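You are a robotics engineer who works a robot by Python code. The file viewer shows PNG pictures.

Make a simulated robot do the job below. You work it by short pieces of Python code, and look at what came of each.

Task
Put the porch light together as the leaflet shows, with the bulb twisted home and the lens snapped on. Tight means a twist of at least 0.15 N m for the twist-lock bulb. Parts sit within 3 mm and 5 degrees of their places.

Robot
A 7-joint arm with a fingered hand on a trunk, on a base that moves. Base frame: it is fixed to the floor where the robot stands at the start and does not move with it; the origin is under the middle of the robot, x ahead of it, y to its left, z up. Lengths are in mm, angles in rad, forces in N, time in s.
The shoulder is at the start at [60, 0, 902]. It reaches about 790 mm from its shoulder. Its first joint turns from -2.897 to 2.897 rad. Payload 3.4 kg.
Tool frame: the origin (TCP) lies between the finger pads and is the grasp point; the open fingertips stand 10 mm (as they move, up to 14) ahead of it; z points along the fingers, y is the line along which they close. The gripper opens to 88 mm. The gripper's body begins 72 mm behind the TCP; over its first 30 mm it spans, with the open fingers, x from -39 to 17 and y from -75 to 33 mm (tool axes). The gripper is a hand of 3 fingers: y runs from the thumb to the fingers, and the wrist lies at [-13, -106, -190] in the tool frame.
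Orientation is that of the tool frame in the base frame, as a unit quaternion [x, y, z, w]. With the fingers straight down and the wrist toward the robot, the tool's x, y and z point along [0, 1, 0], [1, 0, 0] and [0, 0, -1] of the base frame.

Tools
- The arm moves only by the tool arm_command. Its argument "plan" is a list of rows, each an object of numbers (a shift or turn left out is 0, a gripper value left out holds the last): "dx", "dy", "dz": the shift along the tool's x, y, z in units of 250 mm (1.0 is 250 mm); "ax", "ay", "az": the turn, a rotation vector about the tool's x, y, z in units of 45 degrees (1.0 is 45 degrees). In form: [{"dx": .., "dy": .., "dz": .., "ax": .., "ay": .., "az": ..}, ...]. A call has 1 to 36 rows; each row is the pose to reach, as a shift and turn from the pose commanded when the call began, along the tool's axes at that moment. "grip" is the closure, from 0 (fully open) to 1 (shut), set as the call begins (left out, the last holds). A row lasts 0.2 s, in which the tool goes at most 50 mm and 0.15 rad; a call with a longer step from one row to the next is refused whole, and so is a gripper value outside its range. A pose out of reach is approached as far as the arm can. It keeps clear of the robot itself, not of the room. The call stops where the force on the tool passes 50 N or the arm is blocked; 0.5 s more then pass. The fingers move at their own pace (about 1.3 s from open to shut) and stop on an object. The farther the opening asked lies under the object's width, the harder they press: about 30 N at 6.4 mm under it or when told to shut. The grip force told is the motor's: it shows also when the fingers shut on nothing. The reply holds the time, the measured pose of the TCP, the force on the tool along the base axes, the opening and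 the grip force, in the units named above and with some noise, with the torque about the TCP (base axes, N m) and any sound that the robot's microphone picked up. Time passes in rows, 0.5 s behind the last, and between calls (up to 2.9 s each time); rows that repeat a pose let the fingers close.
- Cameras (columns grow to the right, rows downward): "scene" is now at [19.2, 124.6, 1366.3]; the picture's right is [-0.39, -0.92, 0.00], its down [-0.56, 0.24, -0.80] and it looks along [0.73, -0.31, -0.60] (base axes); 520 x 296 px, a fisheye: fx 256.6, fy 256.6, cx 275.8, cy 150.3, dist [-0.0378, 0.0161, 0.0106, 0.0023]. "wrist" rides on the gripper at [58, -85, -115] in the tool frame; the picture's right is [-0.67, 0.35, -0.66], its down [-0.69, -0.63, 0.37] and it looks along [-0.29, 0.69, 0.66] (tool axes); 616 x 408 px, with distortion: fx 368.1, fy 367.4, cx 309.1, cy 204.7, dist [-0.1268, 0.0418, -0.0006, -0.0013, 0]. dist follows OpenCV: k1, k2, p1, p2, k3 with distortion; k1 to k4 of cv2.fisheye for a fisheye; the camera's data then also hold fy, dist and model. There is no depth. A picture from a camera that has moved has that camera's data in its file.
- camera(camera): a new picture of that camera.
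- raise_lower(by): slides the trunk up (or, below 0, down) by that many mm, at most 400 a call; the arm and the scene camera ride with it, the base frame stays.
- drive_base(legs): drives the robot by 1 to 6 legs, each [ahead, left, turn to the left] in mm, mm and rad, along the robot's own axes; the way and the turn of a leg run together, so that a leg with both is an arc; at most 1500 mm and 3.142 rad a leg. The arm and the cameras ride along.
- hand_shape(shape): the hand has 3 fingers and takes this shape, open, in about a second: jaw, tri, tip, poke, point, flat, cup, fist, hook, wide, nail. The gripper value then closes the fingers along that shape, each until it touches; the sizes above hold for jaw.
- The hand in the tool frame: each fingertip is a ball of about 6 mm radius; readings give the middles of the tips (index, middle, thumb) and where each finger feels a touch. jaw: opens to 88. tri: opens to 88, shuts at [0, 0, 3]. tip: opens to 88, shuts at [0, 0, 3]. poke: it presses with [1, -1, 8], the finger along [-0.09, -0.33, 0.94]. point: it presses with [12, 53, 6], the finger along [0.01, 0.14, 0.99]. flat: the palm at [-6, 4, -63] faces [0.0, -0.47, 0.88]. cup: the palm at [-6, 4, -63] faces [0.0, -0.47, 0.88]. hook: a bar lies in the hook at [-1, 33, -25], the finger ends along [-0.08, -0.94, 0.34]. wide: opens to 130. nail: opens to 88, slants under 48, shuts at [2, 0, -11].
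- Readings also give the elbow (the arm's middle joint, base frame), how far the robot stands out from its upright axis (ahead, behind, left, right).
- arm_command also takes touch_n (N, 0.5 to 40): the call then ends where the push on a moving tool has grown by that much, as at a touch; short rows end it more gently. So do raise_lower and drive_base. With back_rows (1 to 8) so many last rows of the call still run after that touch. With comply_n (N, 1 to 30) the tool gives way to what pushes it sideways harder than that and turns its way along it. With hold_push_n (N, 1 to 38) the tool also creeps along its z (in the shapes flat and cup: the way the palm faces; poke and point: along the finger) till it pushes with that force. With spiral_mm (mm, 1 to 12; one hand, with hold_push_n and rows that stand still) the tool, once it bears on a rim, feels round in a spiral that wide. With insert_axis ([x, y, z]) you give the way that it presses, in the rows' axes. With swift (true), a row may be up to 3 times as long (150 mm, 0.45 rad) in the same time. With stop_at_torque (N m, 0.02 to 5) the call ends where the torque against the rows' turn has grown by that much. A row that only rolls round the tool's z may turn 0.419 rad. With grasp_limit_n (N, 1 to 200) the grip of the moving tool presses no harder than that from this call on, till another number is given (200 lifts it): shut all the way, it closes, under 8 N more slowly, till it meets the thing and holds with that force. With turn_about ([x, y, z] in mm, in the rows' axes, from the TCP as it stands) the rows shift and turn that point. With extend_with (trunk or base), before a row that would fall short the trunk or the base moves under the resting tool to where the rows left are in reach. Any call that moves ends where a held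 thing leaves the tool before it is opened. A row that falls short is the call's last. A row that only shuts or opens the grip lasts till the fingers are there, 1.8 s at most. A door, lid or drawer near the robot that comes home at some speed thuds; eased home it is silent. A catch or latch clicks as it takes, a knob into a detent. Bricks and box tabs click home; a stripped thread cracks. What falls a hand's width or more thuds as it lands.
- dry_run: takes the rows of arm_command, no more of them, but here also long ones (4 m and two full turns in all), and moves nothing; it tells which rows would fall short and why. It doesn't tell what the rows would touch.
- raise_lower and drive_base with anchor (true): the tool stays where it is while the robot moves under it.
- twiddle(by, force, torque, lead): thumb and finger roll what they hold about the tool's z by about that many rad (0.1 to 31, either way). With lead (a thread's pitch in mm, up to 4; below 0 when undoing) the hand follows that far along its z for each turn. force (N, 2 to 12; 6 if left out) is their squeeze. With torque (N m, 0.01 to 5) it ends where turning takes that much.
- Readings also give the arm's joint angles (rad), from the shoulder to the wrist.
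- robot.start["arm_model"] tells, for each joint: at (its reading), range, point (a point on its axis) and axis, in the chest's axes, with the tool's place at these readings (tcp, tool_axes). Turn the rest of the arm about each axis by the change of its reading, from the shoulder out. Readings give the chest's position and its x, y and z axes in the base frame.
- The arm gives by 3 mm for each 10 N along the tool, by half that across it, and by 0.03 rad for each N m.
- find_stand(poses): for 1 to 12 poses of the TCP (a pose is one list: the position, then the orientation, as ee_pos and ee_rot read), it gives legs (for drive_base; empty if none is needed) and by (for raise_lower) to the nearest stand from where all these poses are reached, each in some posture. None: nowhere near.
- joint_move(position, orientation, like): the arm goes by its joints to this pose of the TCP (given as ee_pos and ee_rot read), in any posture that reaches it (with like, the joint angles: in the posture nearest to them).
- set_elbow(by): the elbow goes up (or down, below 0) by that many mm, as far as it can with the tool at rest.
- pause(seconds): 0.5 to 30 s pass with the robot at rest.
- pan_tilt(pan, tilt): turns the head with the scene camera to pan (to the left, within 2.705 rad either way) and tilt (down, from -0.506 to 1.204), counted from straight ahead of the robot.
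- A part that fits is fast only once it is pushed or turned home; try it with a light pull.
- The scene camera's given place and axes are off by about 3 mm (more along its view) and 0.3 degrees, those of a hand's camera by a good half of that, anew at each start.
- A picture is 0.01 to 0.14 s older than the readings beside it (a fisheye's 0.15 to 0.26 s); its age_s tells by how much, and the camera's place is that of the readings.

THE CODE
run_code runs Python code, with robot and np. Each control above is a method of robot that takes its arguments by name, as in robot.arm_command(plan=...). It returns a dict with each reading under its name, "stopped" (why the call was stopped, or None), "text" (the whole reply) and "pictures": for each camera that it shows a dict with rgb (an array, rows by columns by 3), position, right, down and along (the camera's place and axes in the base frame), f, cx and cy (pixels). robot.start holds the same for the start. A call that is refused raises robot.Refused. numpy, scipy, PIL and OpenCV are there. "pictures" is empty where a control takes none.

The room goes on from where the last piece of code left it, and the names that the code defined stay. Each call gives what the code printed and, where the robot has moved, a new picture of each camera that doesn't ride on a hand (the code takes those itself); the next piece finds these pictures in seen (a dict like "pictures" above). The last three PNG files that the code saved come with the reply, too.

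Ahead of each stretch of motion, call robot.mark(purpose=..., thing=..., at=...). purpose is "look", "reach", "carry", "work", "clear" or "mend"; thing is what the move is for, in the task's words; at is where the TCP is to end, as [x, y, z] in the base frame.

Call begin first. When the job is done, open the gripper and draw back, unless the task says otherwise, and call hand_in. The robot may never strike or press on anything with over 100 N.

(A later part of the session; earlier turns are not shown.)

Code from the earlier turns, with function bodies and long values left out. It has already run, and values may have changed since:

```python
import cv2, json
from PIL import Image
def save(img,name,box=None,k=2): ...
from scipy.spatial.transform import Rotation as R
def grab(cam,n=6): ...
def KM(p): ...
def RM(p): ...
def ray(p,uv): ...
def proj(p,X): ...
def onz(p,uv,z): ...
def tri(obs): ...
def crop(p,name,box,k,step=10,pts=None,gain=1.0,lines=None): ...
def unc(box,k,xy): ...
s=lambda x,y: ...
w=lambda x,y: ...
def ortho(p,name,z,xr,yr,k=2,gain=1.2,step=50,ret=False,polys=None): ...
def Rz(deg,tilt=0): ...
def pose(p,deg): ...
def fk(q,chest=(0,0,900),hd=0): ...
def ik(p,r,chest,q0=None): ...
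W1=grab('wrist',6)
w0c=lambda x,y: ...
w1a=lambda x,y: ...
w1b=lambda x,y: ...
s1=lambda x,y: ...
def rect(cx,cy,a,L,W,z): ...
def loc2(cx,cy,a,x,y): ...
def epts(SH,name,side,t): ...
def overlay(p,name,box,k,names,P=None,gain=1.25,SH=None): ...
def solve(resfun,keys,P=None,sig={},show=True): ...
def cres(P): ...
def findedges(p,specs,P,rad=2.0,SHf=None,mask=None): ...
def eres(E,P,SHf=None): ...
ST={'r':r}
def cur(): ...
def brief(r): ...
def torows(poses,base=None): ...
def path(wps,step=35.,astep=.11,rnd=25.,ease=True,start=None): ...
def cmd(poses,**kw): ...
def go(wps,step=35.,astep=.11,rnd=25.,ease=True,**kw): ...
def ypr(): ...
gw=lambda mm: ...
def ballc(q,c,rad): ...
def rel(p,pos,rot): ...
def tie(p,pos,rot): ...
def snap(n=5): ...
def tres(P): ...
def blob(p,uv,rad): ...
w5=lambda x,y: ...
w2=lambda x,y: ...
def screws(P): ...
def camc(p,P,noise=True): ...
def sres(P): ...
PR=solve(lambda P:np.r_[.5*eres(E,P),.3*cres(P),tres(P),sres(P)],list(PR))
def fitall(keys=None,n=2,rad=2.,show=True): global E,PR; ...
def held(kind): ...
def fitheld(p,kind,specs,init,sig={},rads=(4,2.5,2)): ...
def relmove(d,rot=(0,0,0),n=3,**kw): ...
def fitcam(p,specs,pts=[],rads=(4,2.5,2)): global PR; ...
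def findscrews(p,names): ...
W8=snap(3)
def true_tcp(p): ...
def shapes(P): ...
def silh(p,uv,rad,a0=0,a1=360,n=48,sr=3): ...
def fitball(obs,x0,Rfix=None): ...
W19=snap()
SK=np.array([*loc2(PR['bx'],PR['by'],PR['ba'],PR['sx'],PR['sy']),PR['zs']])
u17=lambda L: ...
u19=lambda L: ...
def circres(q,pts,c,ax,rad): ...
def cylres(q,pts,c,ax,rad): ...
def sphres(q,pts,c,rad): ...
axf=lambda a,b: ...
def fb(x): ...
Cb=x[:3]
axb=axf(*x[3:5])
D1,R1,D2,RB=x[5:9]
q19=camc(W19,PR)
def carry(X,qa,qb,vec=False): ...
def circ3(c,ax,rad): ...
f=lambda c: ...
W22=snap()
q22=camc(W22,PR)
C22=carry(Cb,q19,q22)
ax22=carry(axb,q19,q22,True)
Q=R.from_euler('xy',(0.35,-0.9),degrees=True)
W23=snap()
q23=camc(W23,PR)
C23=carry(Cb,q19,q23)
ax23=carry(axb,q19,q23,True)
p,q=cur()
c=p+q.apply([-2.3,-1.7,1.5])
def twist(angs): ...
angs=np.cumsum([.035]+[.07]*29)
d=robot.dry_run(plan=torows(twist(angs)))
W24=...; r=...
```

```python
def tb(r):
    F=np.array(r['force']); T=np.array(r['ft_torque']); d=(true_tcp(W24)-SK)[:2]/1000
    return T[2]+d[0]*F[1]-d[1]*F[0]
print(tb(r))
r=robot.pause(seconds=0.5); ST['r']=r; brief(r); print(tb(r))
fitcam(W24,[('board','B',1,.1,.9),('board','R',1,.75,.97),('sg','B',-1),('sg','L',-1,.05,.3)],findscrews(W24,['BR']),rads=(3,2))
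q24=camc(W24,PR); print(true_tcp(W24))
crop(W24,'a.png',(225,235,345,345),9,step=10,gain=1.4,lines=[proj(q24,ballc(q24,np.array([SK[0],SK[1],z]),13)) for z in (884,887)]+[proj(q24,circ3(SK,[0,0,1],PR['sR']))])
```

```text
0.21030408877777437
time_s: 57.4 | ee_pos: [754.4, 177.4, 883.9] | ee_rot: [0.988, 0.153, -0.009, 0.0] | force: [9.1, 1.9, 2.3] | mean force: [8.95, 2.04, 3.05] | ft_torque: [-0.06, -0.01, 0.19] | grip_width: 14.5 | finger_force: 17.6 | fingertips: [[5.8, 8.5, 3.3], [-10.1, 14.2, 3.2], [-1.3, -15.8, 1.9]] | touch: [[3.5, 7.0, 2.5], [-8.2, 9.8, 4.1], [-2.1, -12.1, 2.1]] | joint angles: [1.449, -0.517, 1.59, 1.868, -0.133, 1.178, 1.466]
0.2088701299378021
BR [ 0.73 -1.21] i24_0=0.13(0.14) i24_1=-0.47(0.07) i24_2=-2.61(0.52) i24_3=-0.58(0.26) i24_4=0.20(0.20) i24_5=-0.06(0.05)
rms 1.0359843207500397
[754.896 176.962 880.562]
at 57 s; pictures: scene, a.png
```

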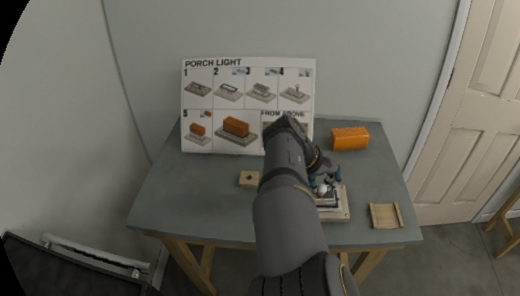

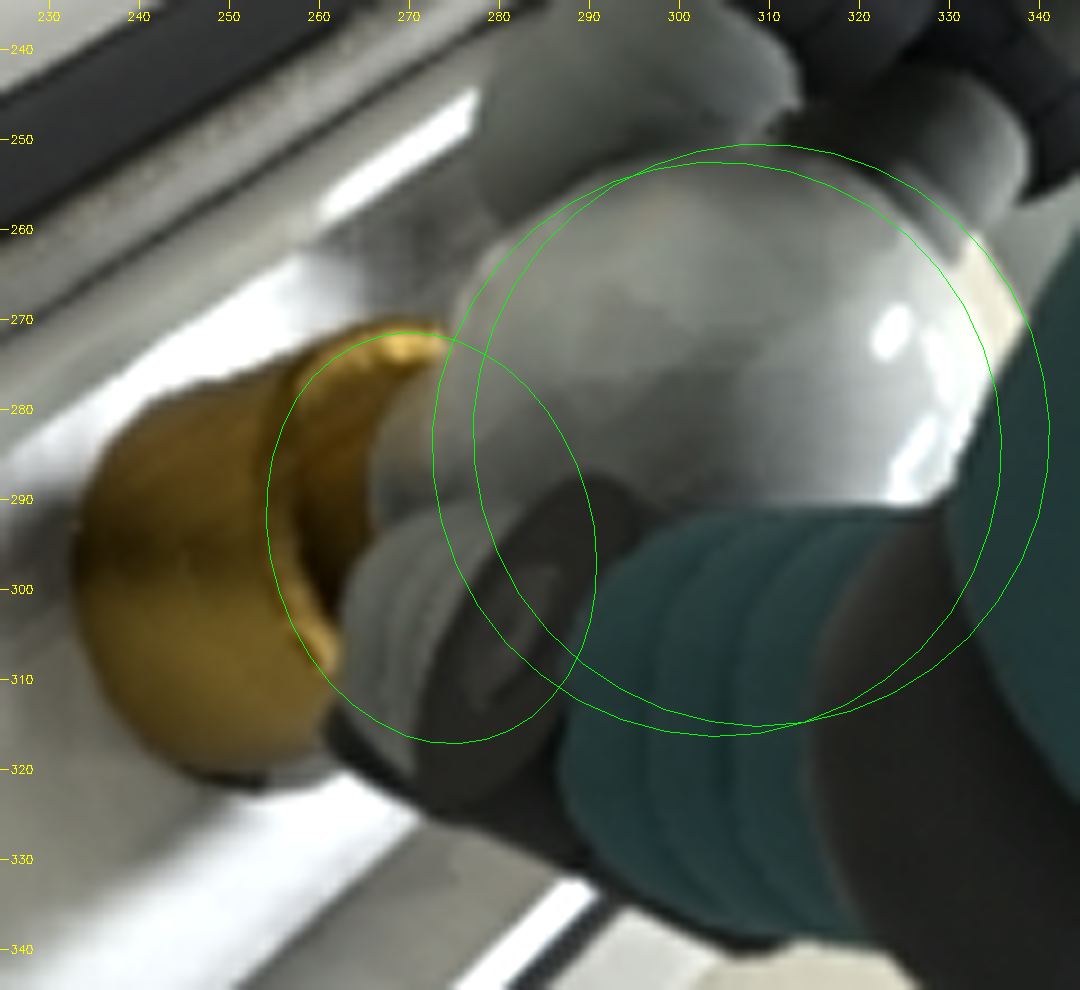

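```python
for k in range(6): PR[W24['id']+str(k)]=0
def gam(p,g=0.5):
    q=dict(p); q['rgb']=(255*(p['rgb']/255.)**g).astype(np.uint8); return q
q19=camc(W19,PR); q8=camc(W8,PR)
crop(gam(W19),'a.png',(200,278,245,326),20,step=5,lines=[proj(q19,circ3(SK-[0,0,h],[0,0,1],PR['sr']))[:] for h in (0,9.5,15)])
crop(gam(W1),'b.png',(48,328,96,376),20,step=5,lines=[proj(camc(W1,PR),circ3(SK-[0,0,h],[0,0,1],PR['sr'])) for h in (0,9.5)])
q24=camc(W24,PR)
crop(gam(W24,.7),'c.png',(225,235,345,345),9,step=10,lines=[proj(q24,ballc(q24,np.array([SK[0],SK[1],z]),13)) for z in (884,887)]+[proj(q24,circ3(SK,[0,0,1],PR['sR']))])
```

```text
at 57 s; pictures: a.png, b.png, c.png
```

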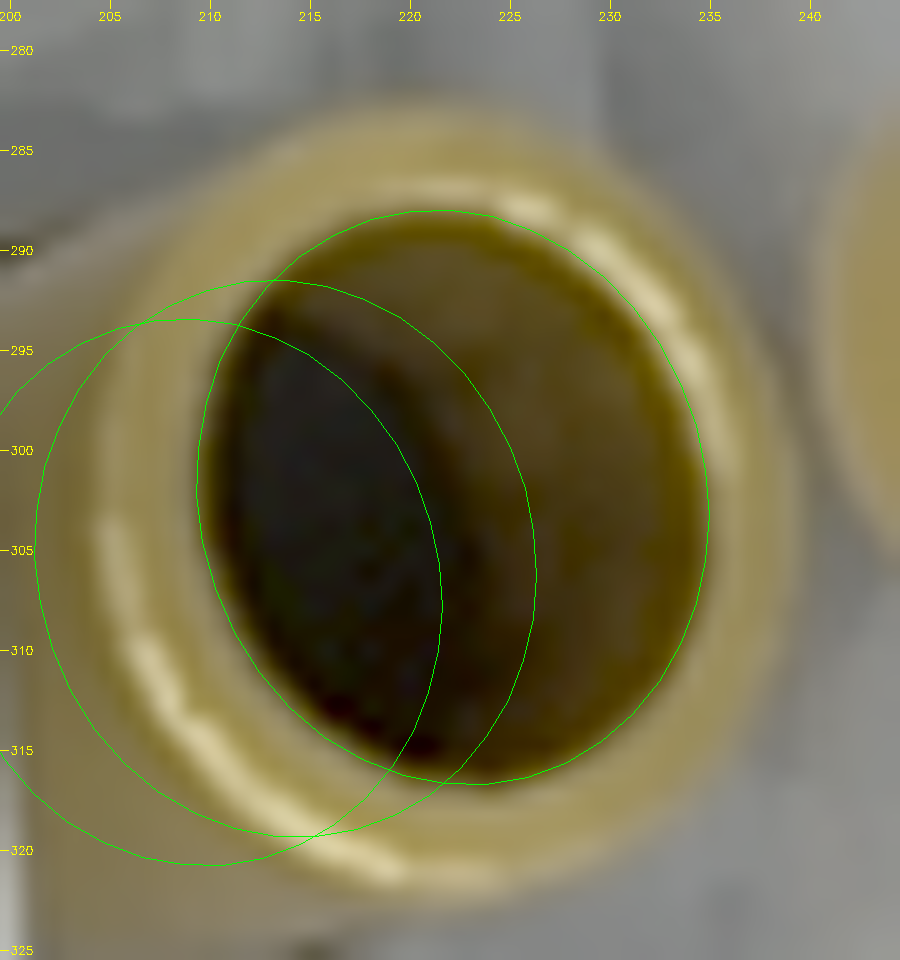

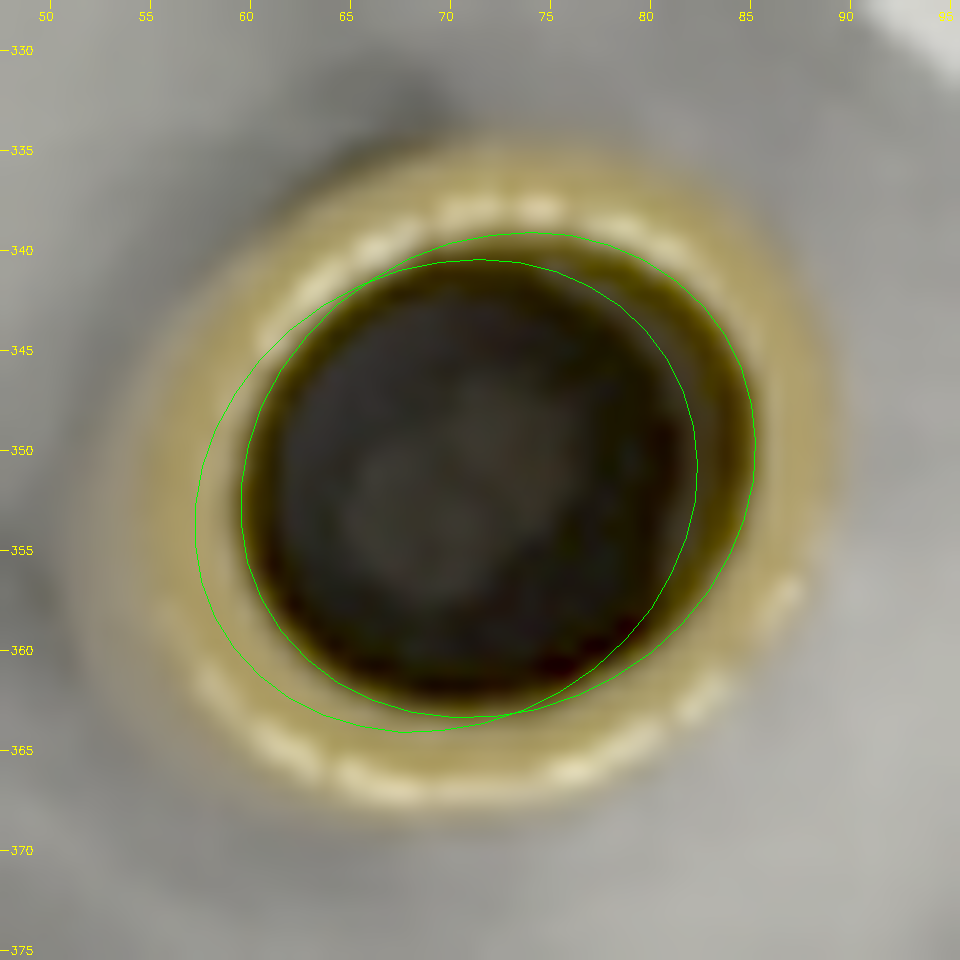

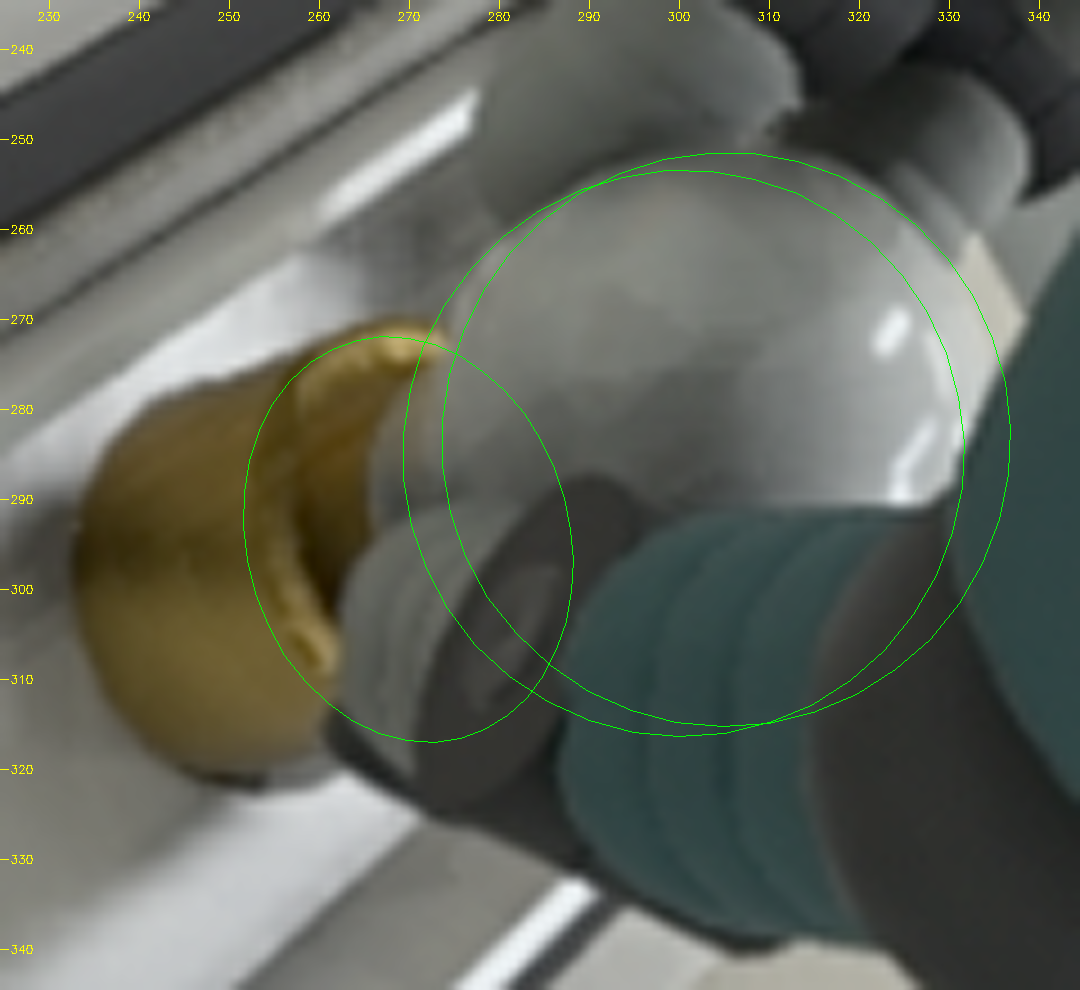

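```python
GC=np.array([SK[0],SK[1],885.4]); BT=np.array([-2.1,-1.1,3.0])
tg=GC-Rz(0).apply(BT)
robot.mark(purpose='reach',thing='bulb',at=list(map(float,tg)))
p,q=cur(); F=np.array(r['mean force']); 
# the commanded pose lies off the measured one by the arm's give under the present load
t=true_tcp(W24); base=(t-F*[.15,.15,.3],R.from_euler('z',-.19*.03)*q)
ps=[base]*2+path([(tg,Rz(0))],astep=.125,start=base)
r=robot.arm_command(plan=torows(ps,base),grip=gw(42)); ST['r']=r; brief(r); print(ypr())
W25=snap(); print(true_tcp(W25),tg)
fitcam(W25,[('board','L',1),('sg0','F',-1,.03,.5),('sg','L',-1)],findscrews(W25,['BL','PL']),rads=(3,2))
q25=camc(W25,PR); print(true_tcp(W25))
crop(W25,'a.png',(215,215,365,345),8,step=10,gain=1.2,lines=[proj(q25,ballc(q25,GC,13)),proj(q25,circ3(SK,[0,0,1],PR['sR']))])
```

```text
time_s: 63.2 | ee_pos: [747.8, 179.3, 887.3] | ee_rot: [0.708, 0.707, 0.001, 0.0] | force: [0.4, -0.6, -0.1] | ft_torque: [0.0, -0.01, 0.01] | grip_width: 41.9 | finger_force: 0.0 | fingertips: [[6.4, 27.0, 3.9], [-9.4, 27.1, 3.7], [0.4, -28.1, 2.8]] | joint angles: [0.333, -0.325, 0.412, 2.248, 0.129, 0.55, 0.016] | joints allow a turn about the tool's z of: [2.967, -3.316]
(array([747.8, 179.3, 887.3]), array([ 0.081, -0.081, -0.081]))
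given-tied [-0.565 -0.823  0.512]
[747.477 178.83  887.593] [749.707 179.318 888.4  ]
BL [-0.31  1.23] PL [-0.22  1.59] i25_0=0.45(0.15) i25_1=0.39(0.10) i25_2=0.31(0.39) i25_3=0.04(0.09) i25_4=0.03(0.09) i25_5=-0.06(0.06)
rms 0.21225581705597898
[748.038 179.237 887.982]
at 63 s; pictures: scene, a.png
```

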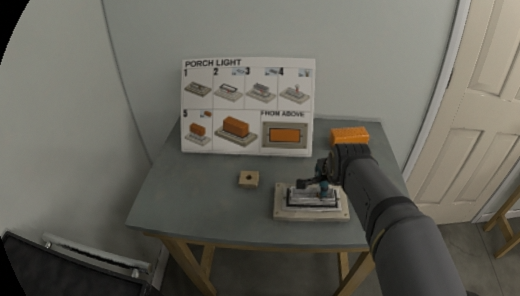

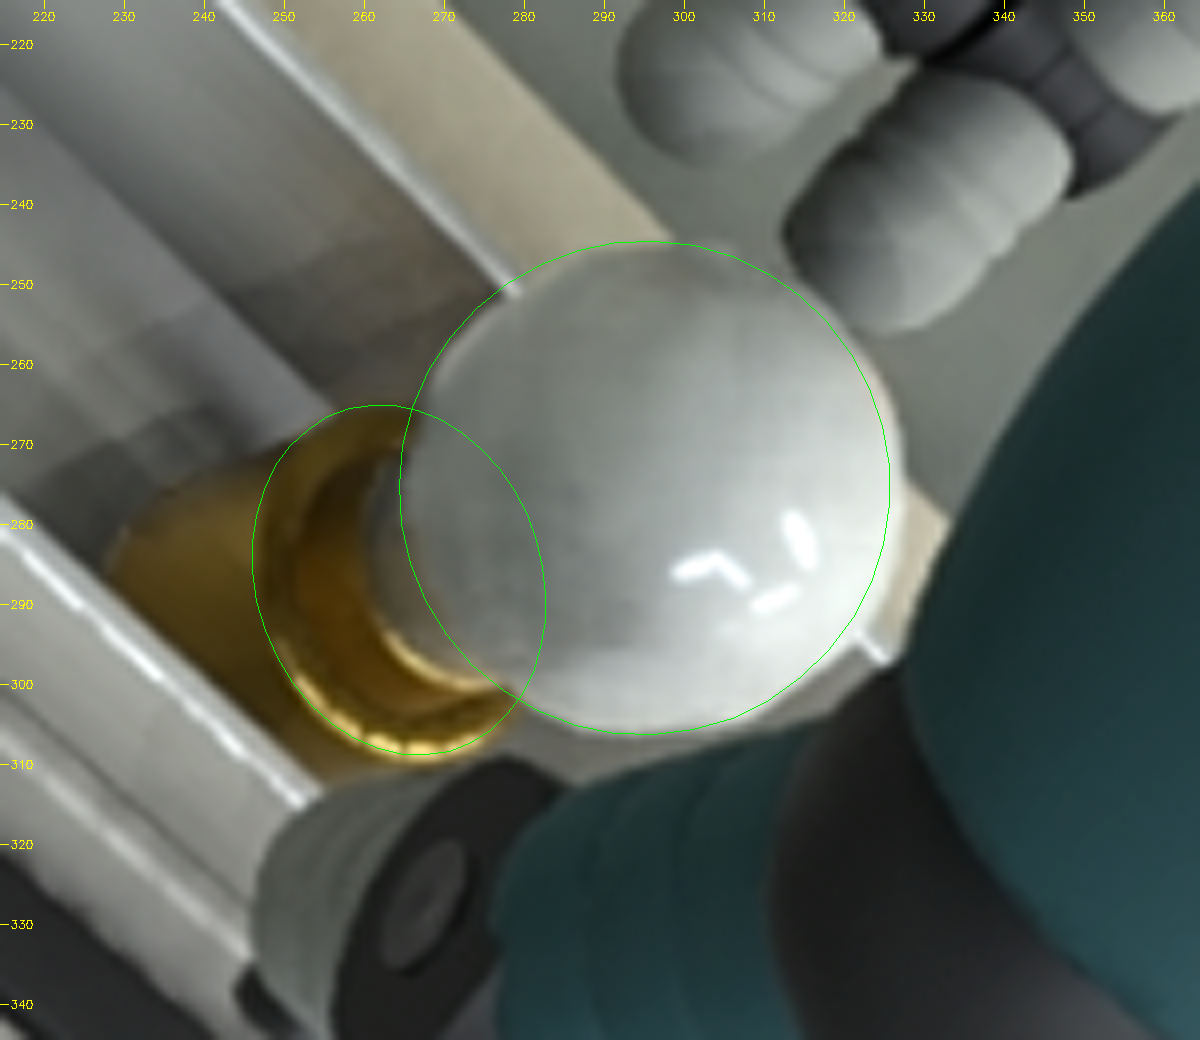

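```python
GC[2]=886.2
tg=GC-Rz(0).apply(BT); d=tg-true_tcp(W25); print(d)
p,q=cur(); r=cmd([(p+d,q)]*5,grip=1.0,grasp_limit_n=25)
W26=snap(3); print(true_tcp(W26))
T=np.array(r['touch']); print(T)
```

```text
[1.67  0.081 1.218]
time_s: 64.8 | ee_pos: [749.8, 180.9, 888.6] | ee_rot: [0.707, 0.707, 0.0, 0.0] | force: [-1.1, 2.1, 1.2] | mean force: [0.23, 0.84, 0.23] | ft_torque: [0.02, 0.02, 0.04] | grip_width: 16.4 | finger_force: 22.6 | fingertips: [[5.2, 14.1, 4.0], [-10.2, 15.4, 2.8], [1.4, -16.2, 1.7]] | touch: [[4.1, 10.7, 2.7], [-9.1, 10.1, 2.8], [-0.6, -13.0, 3.5]] | joint angles: [0.335, -0.319, 0.415, 2.238, 0.124, 0.557, 0.019] | joints allow a turn about the tool's z of: [2.618, -3.142]
given-tied [-1.145 -1.005  0.219]
[749.146 180.326 888.725]
[[  4.1  10.7   2.7]
 [ -9.1  10.1   2.8]
 [ -0.6 -13.    3.5]]
at 65 s; pictures: scene
```

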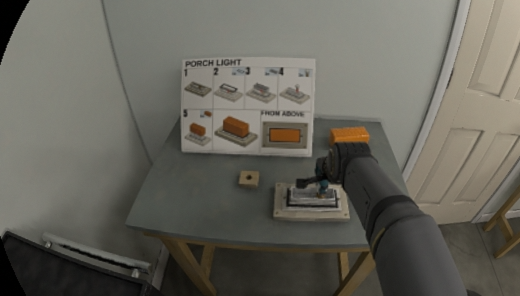

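```python
robot.mark(purpose='work',thing='bulb',at=[750.5,178.5,888])
p,q=cur(); c=p+q.apply([-2.3,-0.5,3])
r=cmd(twist(np.cumsum([.04]*24)),hold_push_n=3,stop_at_torque=0.22); print(ypr())
W27=snap(3); t=true_tcp(W27); print(t)
F=np.array(r['force']); dd=(t-SK)[:2]/1000; print('about the bulb',r['ft_torque'][2]+dd[0]*F[1]-dd[1]*F[0])
q27=camc(W27,PR)
crop(W27,'a.png',(215,215,365,345),8,step=10,gain=1.2,lines=[proj(q27,ballc(q27,GC,13)),proj(q27,circ3(SK,[0,0,1],PR['sR']))])
```

```text
time_s: 73.3 | ee_pos: [757.5, 179.1, 891.4] | ee_rot: [0.953, 0.303, 0.005, 0.001] | force: [17.9, -0.2, 2.4] | ft_torque: [-0.01, -0.09, 0.2] | grip_width: 3.6 | finger_force: 24.9 | fingertips: [[4.0, 4.8, 2.9], [-10.1, 10.9, 3.5], [7.5, 2.2, -2.0]] | touch: [-, [-9.9, 7.9, 5.6], -] | joint angles: [1.096, -0.335, 1.326, 1.998, -0.33, 0.997, 1.361] | joints allow a turn about the tool's z of: [1.745, -4.014]
(array([757.5, 179.1, 891.4]), array([  0.511,  -0.283, -54.726]))
given-tied [ 0.331 -1.042  0.601]
[757.689 178.505 891.744]
about the bulb 0.1751473406297789
at 73 s; pictures: scene, a.png
```

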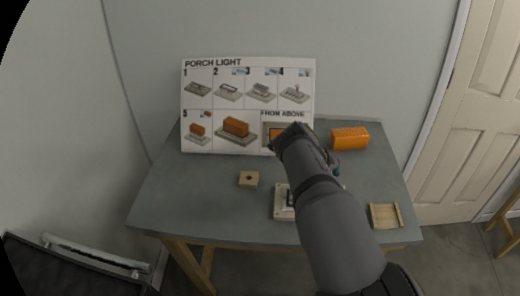

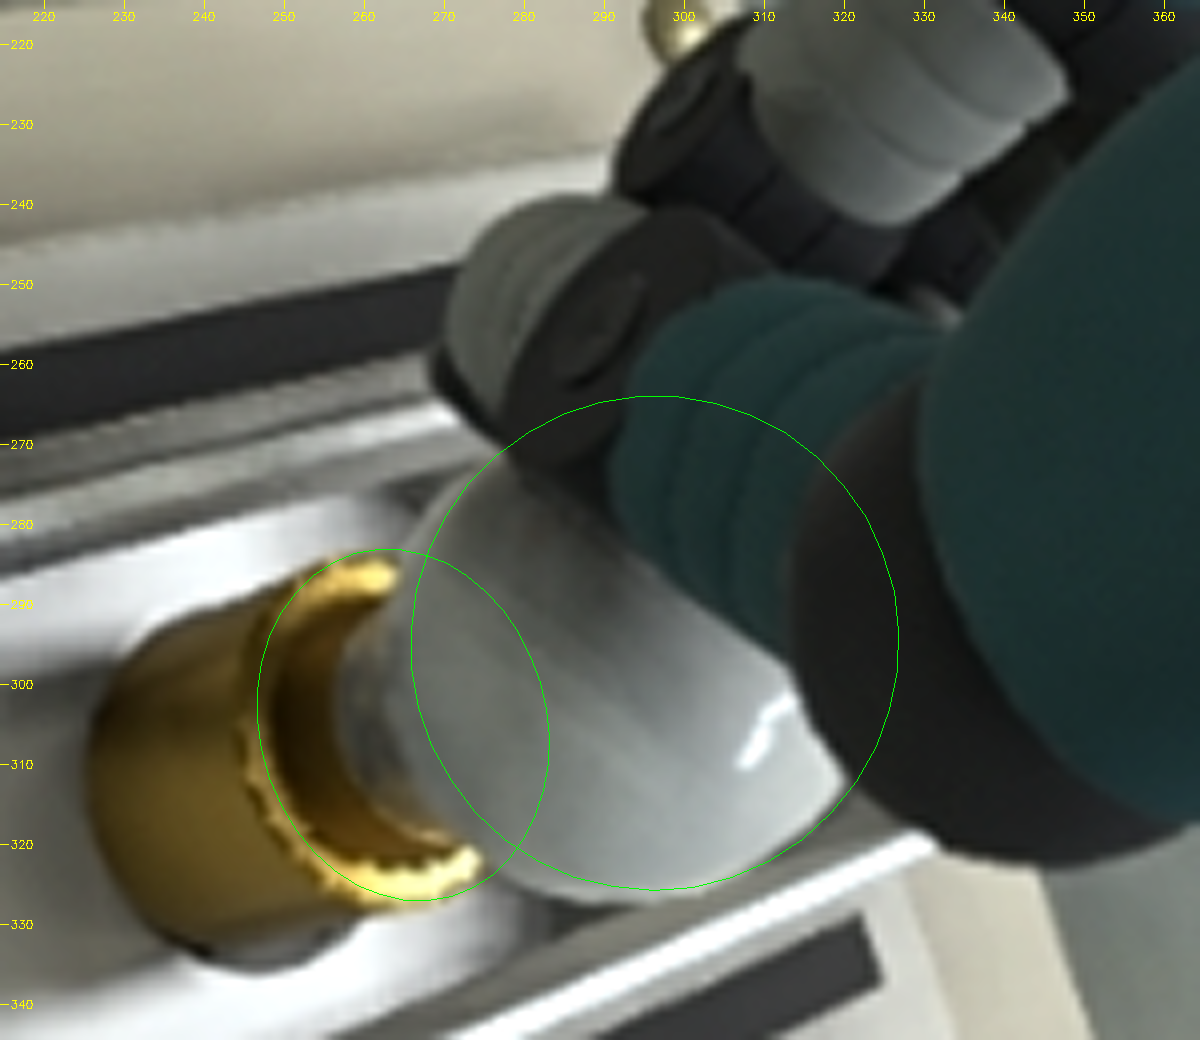

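```python
robot.mark(purpose='mend',thing='bulb',at=[749.7,179.3,889.2])
p,q=cur(); ex=q.apply([1.,0,0])
r=cmd([(p+ex*a+[0,0,dz],q) for a,dz in((3,2),(5,9),(5,17))],grasp_limit_n=2)
W28=snap(3); t=true_tcp(W28); print(t)
tg=GC-Rz(0).apply(BT); p,q=cur(); off=p-t
r=go([(np.r_[tg[:2],t[2]+2]+off,Rz(-15)),(np.r_[tg[:2],t[2]-4]+off,Rz(0)),(tg+off,Rz(0))],step=12,astep=.13,rnd=5,grip=gw(42)); print(ypr())
W29=snap(); 
fitcam(W29,[('board','L',1),('sg0','F',-1,.03,.5),('sg','L',-1)],findscrews(W29,['BL','PL']),rads=(3,2))
q29=camc(W29,PR); print(true_tcp(W29),tg)
crop(W29,'a.png',(215,215,365,345),8,step=10,gain=1.2,lines=[proj(q29,ballc(q29,GC,13)),proj(q29,circ3(SK,[0,0,1],PR['sR']))])
```

```text
time_s: 74.7 | ee_pos: [756.1, 180.9, 908.1] | ee_rot: [0.954, 0.3, 0.001, 0.0] | force: [0.1, -0.6, -0.8] | ft_torque: [-0.01, 0.0, 0.02] | grip_width: 2.5 | finger_force: 3.3 | fingertips: [[5.1, 4.5, 2.8], [-9.2, 5.7, 1.8], [0.6, -6.5, 1.4]] | joint angles: [1.091, -0.33, 1.319, 1.948, -0.323, 1.056, 1.344] | joints allow a turn about the tool's z of: [1.571, -3.665] | stopped in row 3: the held thing left the tool; the commanded pose is now the measured one
STOPPED stopped in row 3: the held thing left the tool; the commanded pose is now the measured one
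given-tied [-0.853  1.206 -0.093]
[755.613 181.589 908.047]
time_s: 77.2 | ee_pos: [751.0, 179.8, 888.2] | ee_rot: [0.708, 0.706, 0.002, 0.001] | force: [0.2, -0.1, 0.6] | ft_torque: [0.01, 0.03, -0.02] | grip_width: 41.1 | finger_force: 0.1 | fingertips: [[5.0, 26.7, 2.7], [-9.0, 25.6, 3.2], [0.0, -27.6, 2.0]] | joint angles: [0.309, -0.318, 0.389, 2.243, 0.112, 0.546, 0.026] | joints allow a turn about the tool's z of: [2.793, -3.142]
(array([751. , 179.8, 888.2]), array([ 0.081, -0.243, -0.162]))
given-tied [-1.071 -1.028  0.159]
BL [ 1.27 -0.94] PL [ 1.22 -1.79] i29_0=-0.90(0.16) i29_1=-0.28(0.10) i29_2=0.09(0.39) i29_3=0.04(0.10) i29_4=0.03(0.09) i29_5=0.11(0.07)
rms 0.3035898162580027
[749.423 178.675 888.463] [749.707 179.318 889.2  ]
at 77 s; pictures: scene, a.png
```

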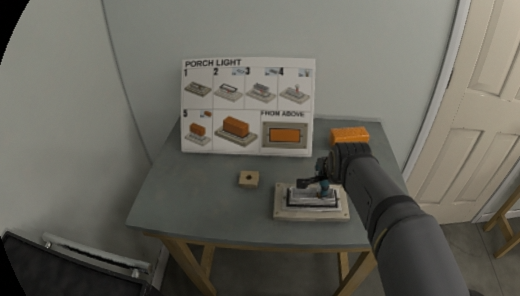

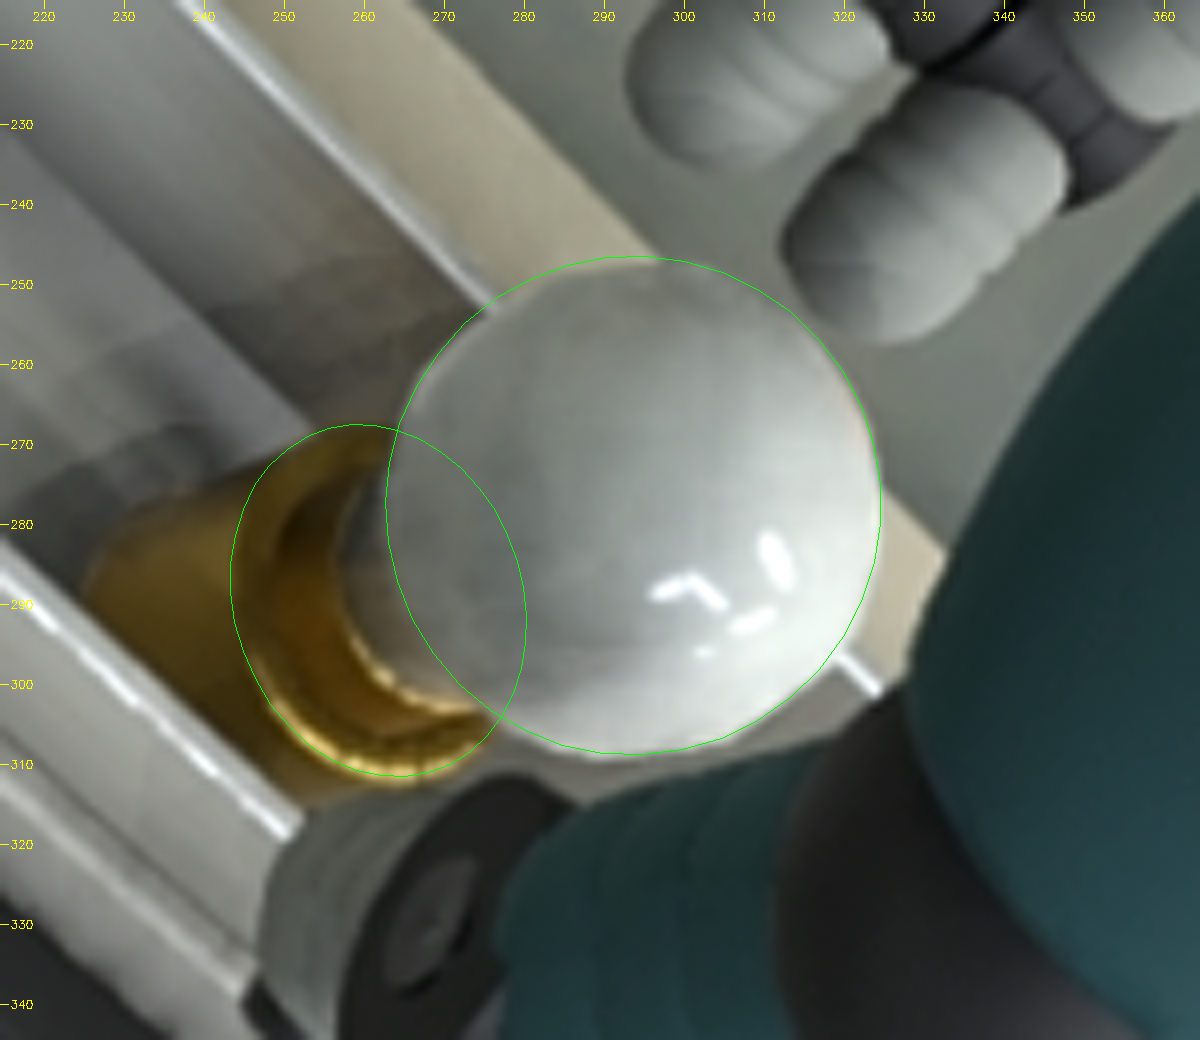

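```python
robot.mark(purpose='work',thing='bulb',at=[749.5,178.2,888.7])
p,q=cur(); r=cmd([(p+[0,-.4,.4],q)]*4,grip=1.0,grasp_limit_n=25)
p,q=cur(); c=p+q.apply([-1.2,-0.8,3])
r=cmd(twist([.06,.12,.18,.24]),stop_at_torque=0.22); print(ypr())
def report():
    global W30
    W30=snap(3); t=true_tcp(W30); F=np.array(ST['r']['force']); dd=(t-SK)[:2]/1000
    print(t,'about the bulb',ST['r']['ft_torque'][2]+dd[0]*F[1]-dd[1]*F[0])
    q_=camc(W30,PR); crop(W30,'a.png',(215,215,365,345),6,step=10,gain=1.2,lines=[proj(q_,ballc(q_,GC,13)),proj(q_,circ3(SK,[0,0,1],PR['sR']))])
report()
```

```text
time_s: 79.7 | ee_pos: [750.3, 181.8, 888.1] | ee_rot: [0.708, 0.706, 0.002, 0.001] | force: [1.2, 4.1, 1.0] | mean force: [0.05, 2.25, -0.28] | ft_torque: [0.0, 0.06, 0.05] | grip_width: 16.1 | finger_force: 20.1 | fingertips: [[2.9, 12.7, 3.2], [-9.1, 13.0, 2.7], [0.1, -17.0, 2.7]] | touch: [[2.5, 10.5, 2.7], [-8.1, 10.3, 3.1], [-0.7, -14.2, 2.7]] | joint angles: [0.311, -0.316, 0.391, 2.239, 0.112, 0.55, 0.026] | joints allow a turn about the tool's z of: [2.793, -3.142]
time_s: 81.0 | ee_pos: [750.6, 182.3, 888.0] | ee_rot: [0.785, 0.62, -0.001, 0.0] | force: [-0.6, 6.9, 0.3] | ft_torque: [0.02, 0.05, 0.14] | grip_width: 14.7 | finger_force: 25.1 | fingertips: [[6.5, 10.7, 2.7], [-9.7, 14.1, 4.1], [-2.9, -16.4, 2.0]] | touch: [[4.5, 8.8, 2.9], [-9.4, 10.8, 2.7], [-3.6, -13.0, 3.3]] | joint angles: [0.485, -0.337, 0.618, 2.218, -0.072, 0.599, 0.442] | joints allow a turn about the tool's z of: [2.443, -3.491]
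(array([750.6, 182.3, 888. ]), array([ -0.09 ,   0.071, -13.396]))
given-tied [ 0.352 -1.724  0.997]
[750.801 181.315 888.57 ] about the bulb 0.15759543237963938
at 81 s; pictures: scene, a.png
```

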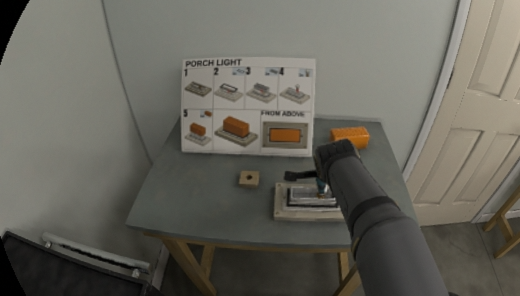

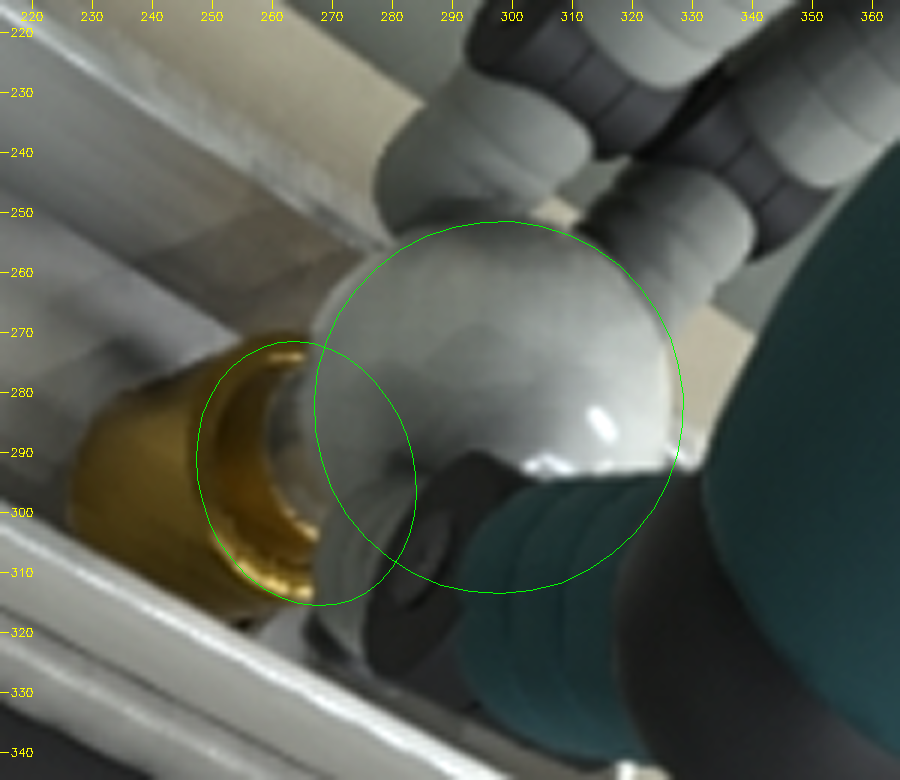

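```python
p,q=cur(); c=p+q.apply([-3.5,7,3])
r=cmd(twist([.045,.09,.135]),stop_at_torque=0.09); print(ypr())
report()
```

```text
time_s: 82.0 | ee_pos: [750.1, 180.8, 888.8] | ee_rot: [0.825, 0.566, -0.001, 0.0] | force: [0.0, 2.4, 0.0] | ft_torque: [0.0, 0.08, 0.18] | grip_width: 14.3 | finger_force: 25.2 | fingertips: [[6.5, 10.7, 2.7], [-9.9, 13.7, 3.6], [-3.6, -15.8, 2.7]] | touch: [[4.9, 8.5, 2.8], [-8.5, 11.4, 2.8], [-4.1, -12.6, 1.9]] | joint angles: [0.586, -0.342, 0.749, 2.194, -0.161, 0.653, 0.663] | joints allow a turn about the tool's z of: [2.269, -3.665]
(array([750.1, 180.8, 888.8]), array([ -0.094,   0.065, -21.095]))
given-tied [ 1.26  -1.496  0.012]
[750.82  179.945 888.807] about the bulb 0.18530940221169404
at 82 s; pictures: scene, a.png
```

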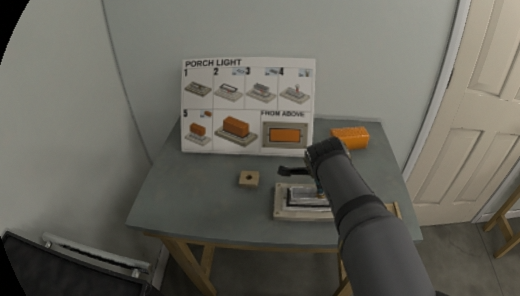

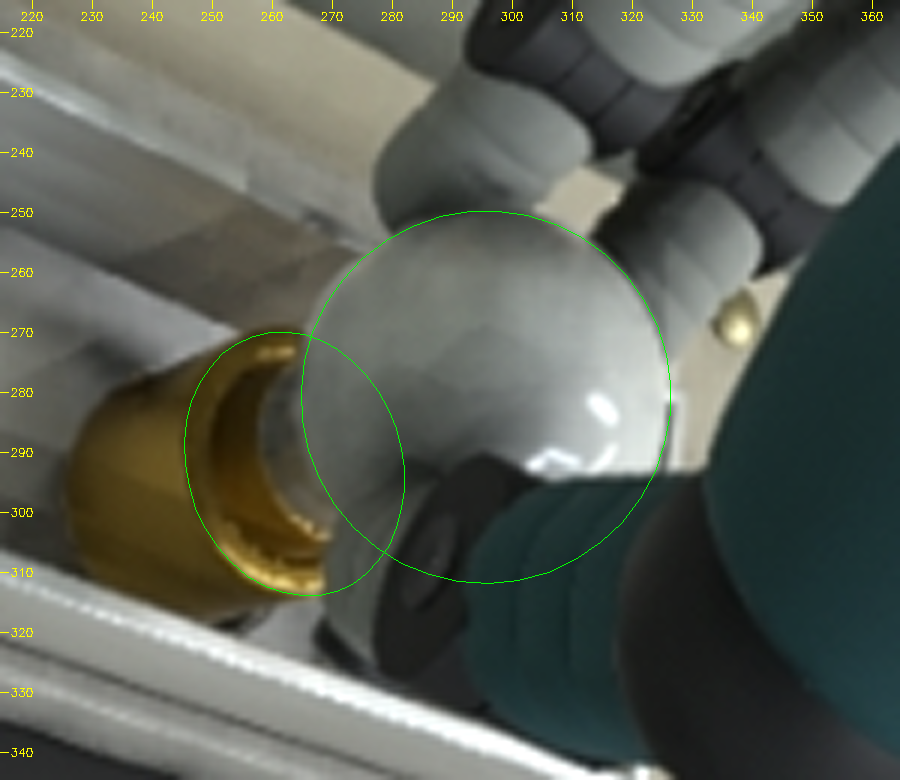

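```python
def unwrap(p,k=16):
    q=camc(p,PR); d=q['position'][:2]-SK[:2]; a0=np.arctan2(d[1],d[0])
    zs=np.arange(880,852,-1/k); an=a0+np.radians(np.linspace(-60,60,240))
    Z,A=np.meshgrid(zs,an,indexing='ij'); X=np.c_[SK[0]+7.45*np.cos(A.ravel()),SK[1]+7.45*np.sin(A.ravel()),Z.ravel()]
    uv=proj(q,X).astype(np.float32); im=cv2.remap(gam(p,.7)['rgb'],uv[:,0].reshape(Z.shape),uv[:,1].reshape(Z.shape),cv2.INTER_CUBIC)
    for z in range(854,880,2): y=int((880-z)*k); cv2.line(im,(0,y),(12,y),(255,255,0),1); cv2.putText(im,str(z),(14,y+4),0,.35,(255,255,0),1)
    return im
Image.fromarray(np.hstack([unwrap(p,24) for p in (W22,W23,W24,W25,W29,W30)])).save('a.png')
```

```text
at 82 s; pictures: a.png
```

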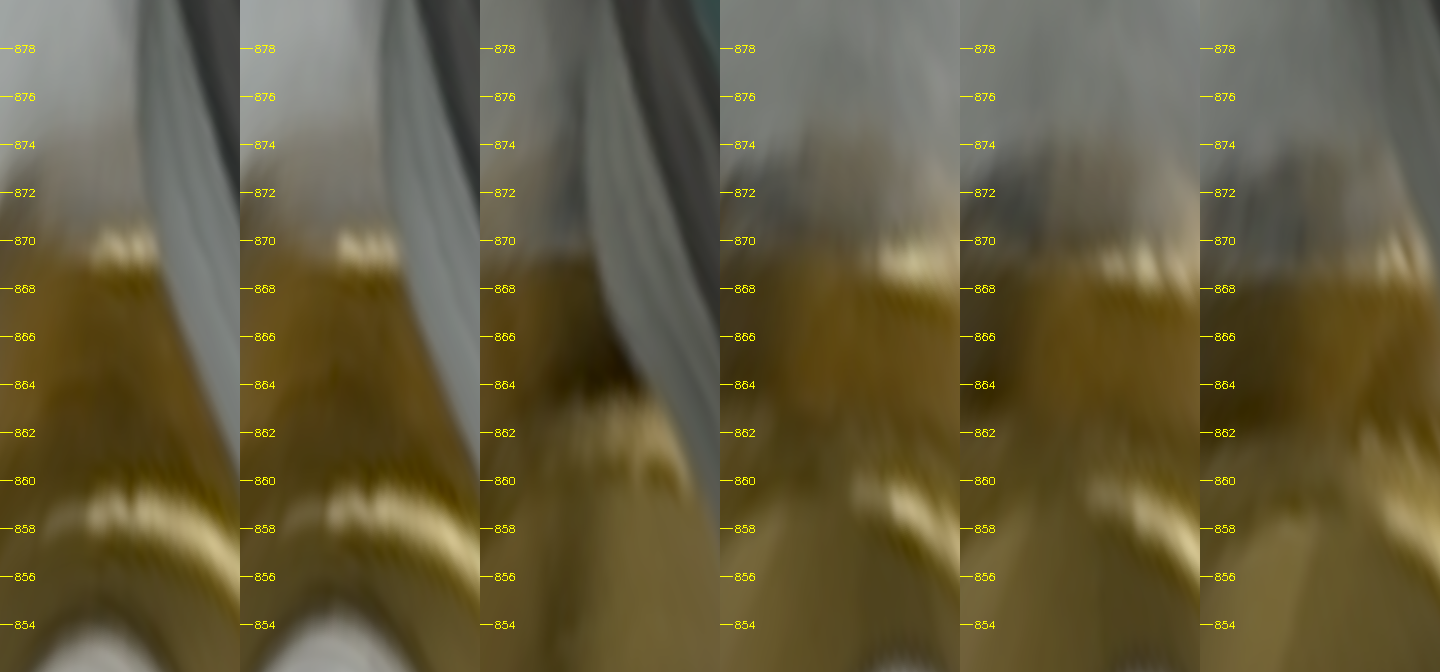

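```python
robot.mark(purpose='work',thing='bulb',at=[750.5,180,891])
p,q=cur()
r=cmd([(p+[0,0,dz],q) for dz in (1,2,3)],touch_n=5); print(ypr())
report()
Image.fromarray(np.hstack([unwrap(p,24) for p in (W29,W30)])).save('b.png')
```

```text
time_s: 83.2 | ee_pos: [752.1, 181.1, 889.8] | ee_rot: [0.824, 0.566, -0.002, -0.002] | force: [0.0, 2.0, -3.8] | ft_torque: [0.01, 0.0, 0.23] | grip_width: 13.8 | finger_force: 24.4 | fingertips: [[4.9, 11.3, 3.1], [-10.6, 12.8, 4.0], [-0.8, -17.1, 2.2]] | touch: [[4.1, 9.2, 4.5], [-9.0, 11.3, 4.8], [-1.4, -13.0, 2.8]] | joint angles: [0.583, -0.342, 0.744, 2.187, -0.157, 0.658, 0.656] | joints allow a turn about the tool's z of: [2.269, -3.491]
(array([752.1, 181.1, 889.8]), array([ -0.059,   0.319, -21.03 ]))
given-tied [-1.297 -0.233 -0.088]
[751.359 180.967 889.75 ] about the bulb 0.23550363938280588
at 83 s; pictures: scene, a.png, b.png
```

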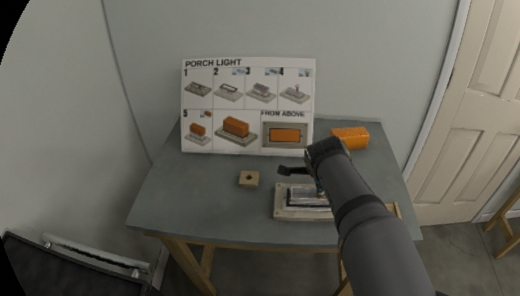

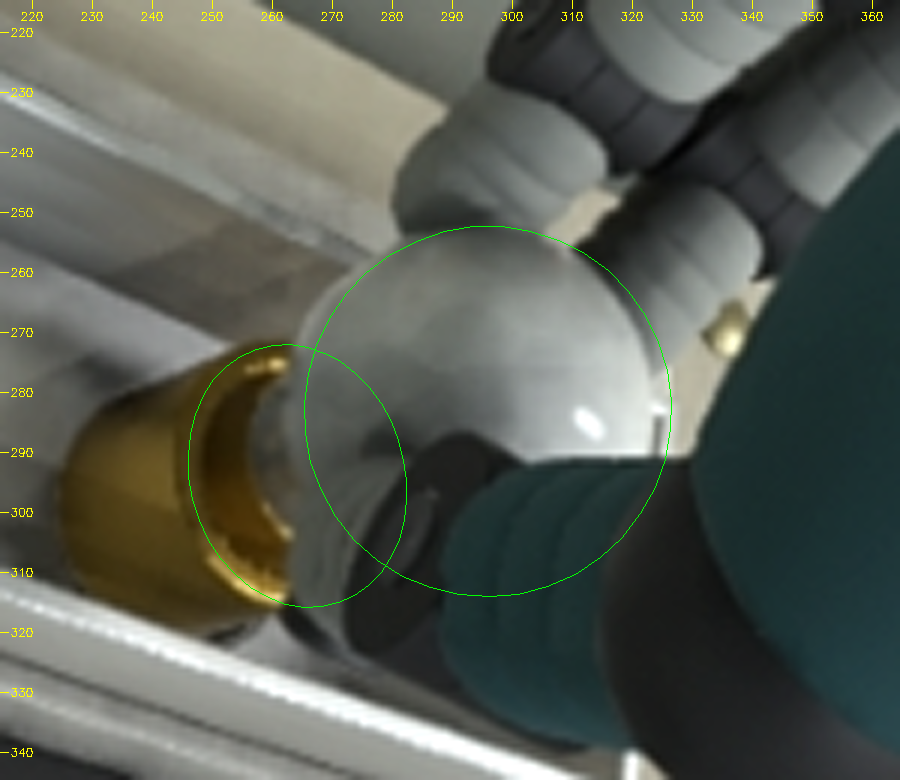

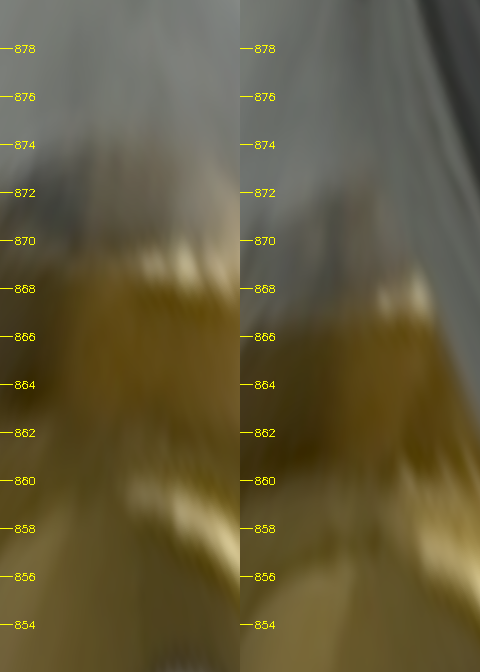

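```python
robot.mark(purpose='clear',thing='bulb',at=[752,180,925])
p,q=cur(); t=true_tcp(W30)
tg=np.array([PR['lx'],PR['ly'],858.])
first=[(p+[0,0,-1],q)]*2+[(p+[0,0,5],q)]
rest=path([(p+[0,0,40],Rz(-15)),(np.array([950,65,930.]),Rz(6)),(tg+[0,0,62],Rz(8)),(tg+[0,0,48],Rz(8))],step=32,rnd=18,start=first[-1])
print(robot.dry_run(plan=torows(first+rest+[(tg,Rz(8))]))['text'])
robot.mark(purpose='reach',thing='lens',at=list(map(float,tg)))
r=cmd(first+rest,grip=gw(70)); print(ypr())
W31=snap(); print(true_tcp(W31))
overlay(W31,'a.png',(0,0,450,408),2.8,['lens','lens0'],gain=1.2)
S4=grab('scene',8); crop(S4,'b.png',(230,120,420,240),6,step=0,gain=1.3)
```

```text
every row is in reach
fingertips at the last pose, as now bent (base frame): [[998.0, 53.0, 858.0], [1002.0, 39.0, 857.0], [971.0, 44.0, 859.0]]
time_s: 86.9 | ee_pos: [988.6, 47.0, 909.1] | ee_rot: [0.659, 0.752, 0.001, 0.004] | force: [1.0, -1.0, -0.7] | ft_torque: [-0.02, -0.03, 0.01] | grip_width: 69.2 | finger_force: 0.1 | fingertips: [[5.5, 40.1, 3.4], [-8.8, 40.9, 3.0], [0.3, -41.6, 2.1]] | joint angles: [0.442, 0.759, 0.468, 0.881, -0.15, 0.925, -0.276] | joints allow a turn about the tool's z of: [1.222, -0.349]
(array([988.6,  47. , 909.1]), array([-0.269, -0.388,  7.543]))
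given-tied [ 0.123 -1.996  1.682]
[988.67   45.86  910.061]
at 87 s; pictures: scene, a.png, b.png
```

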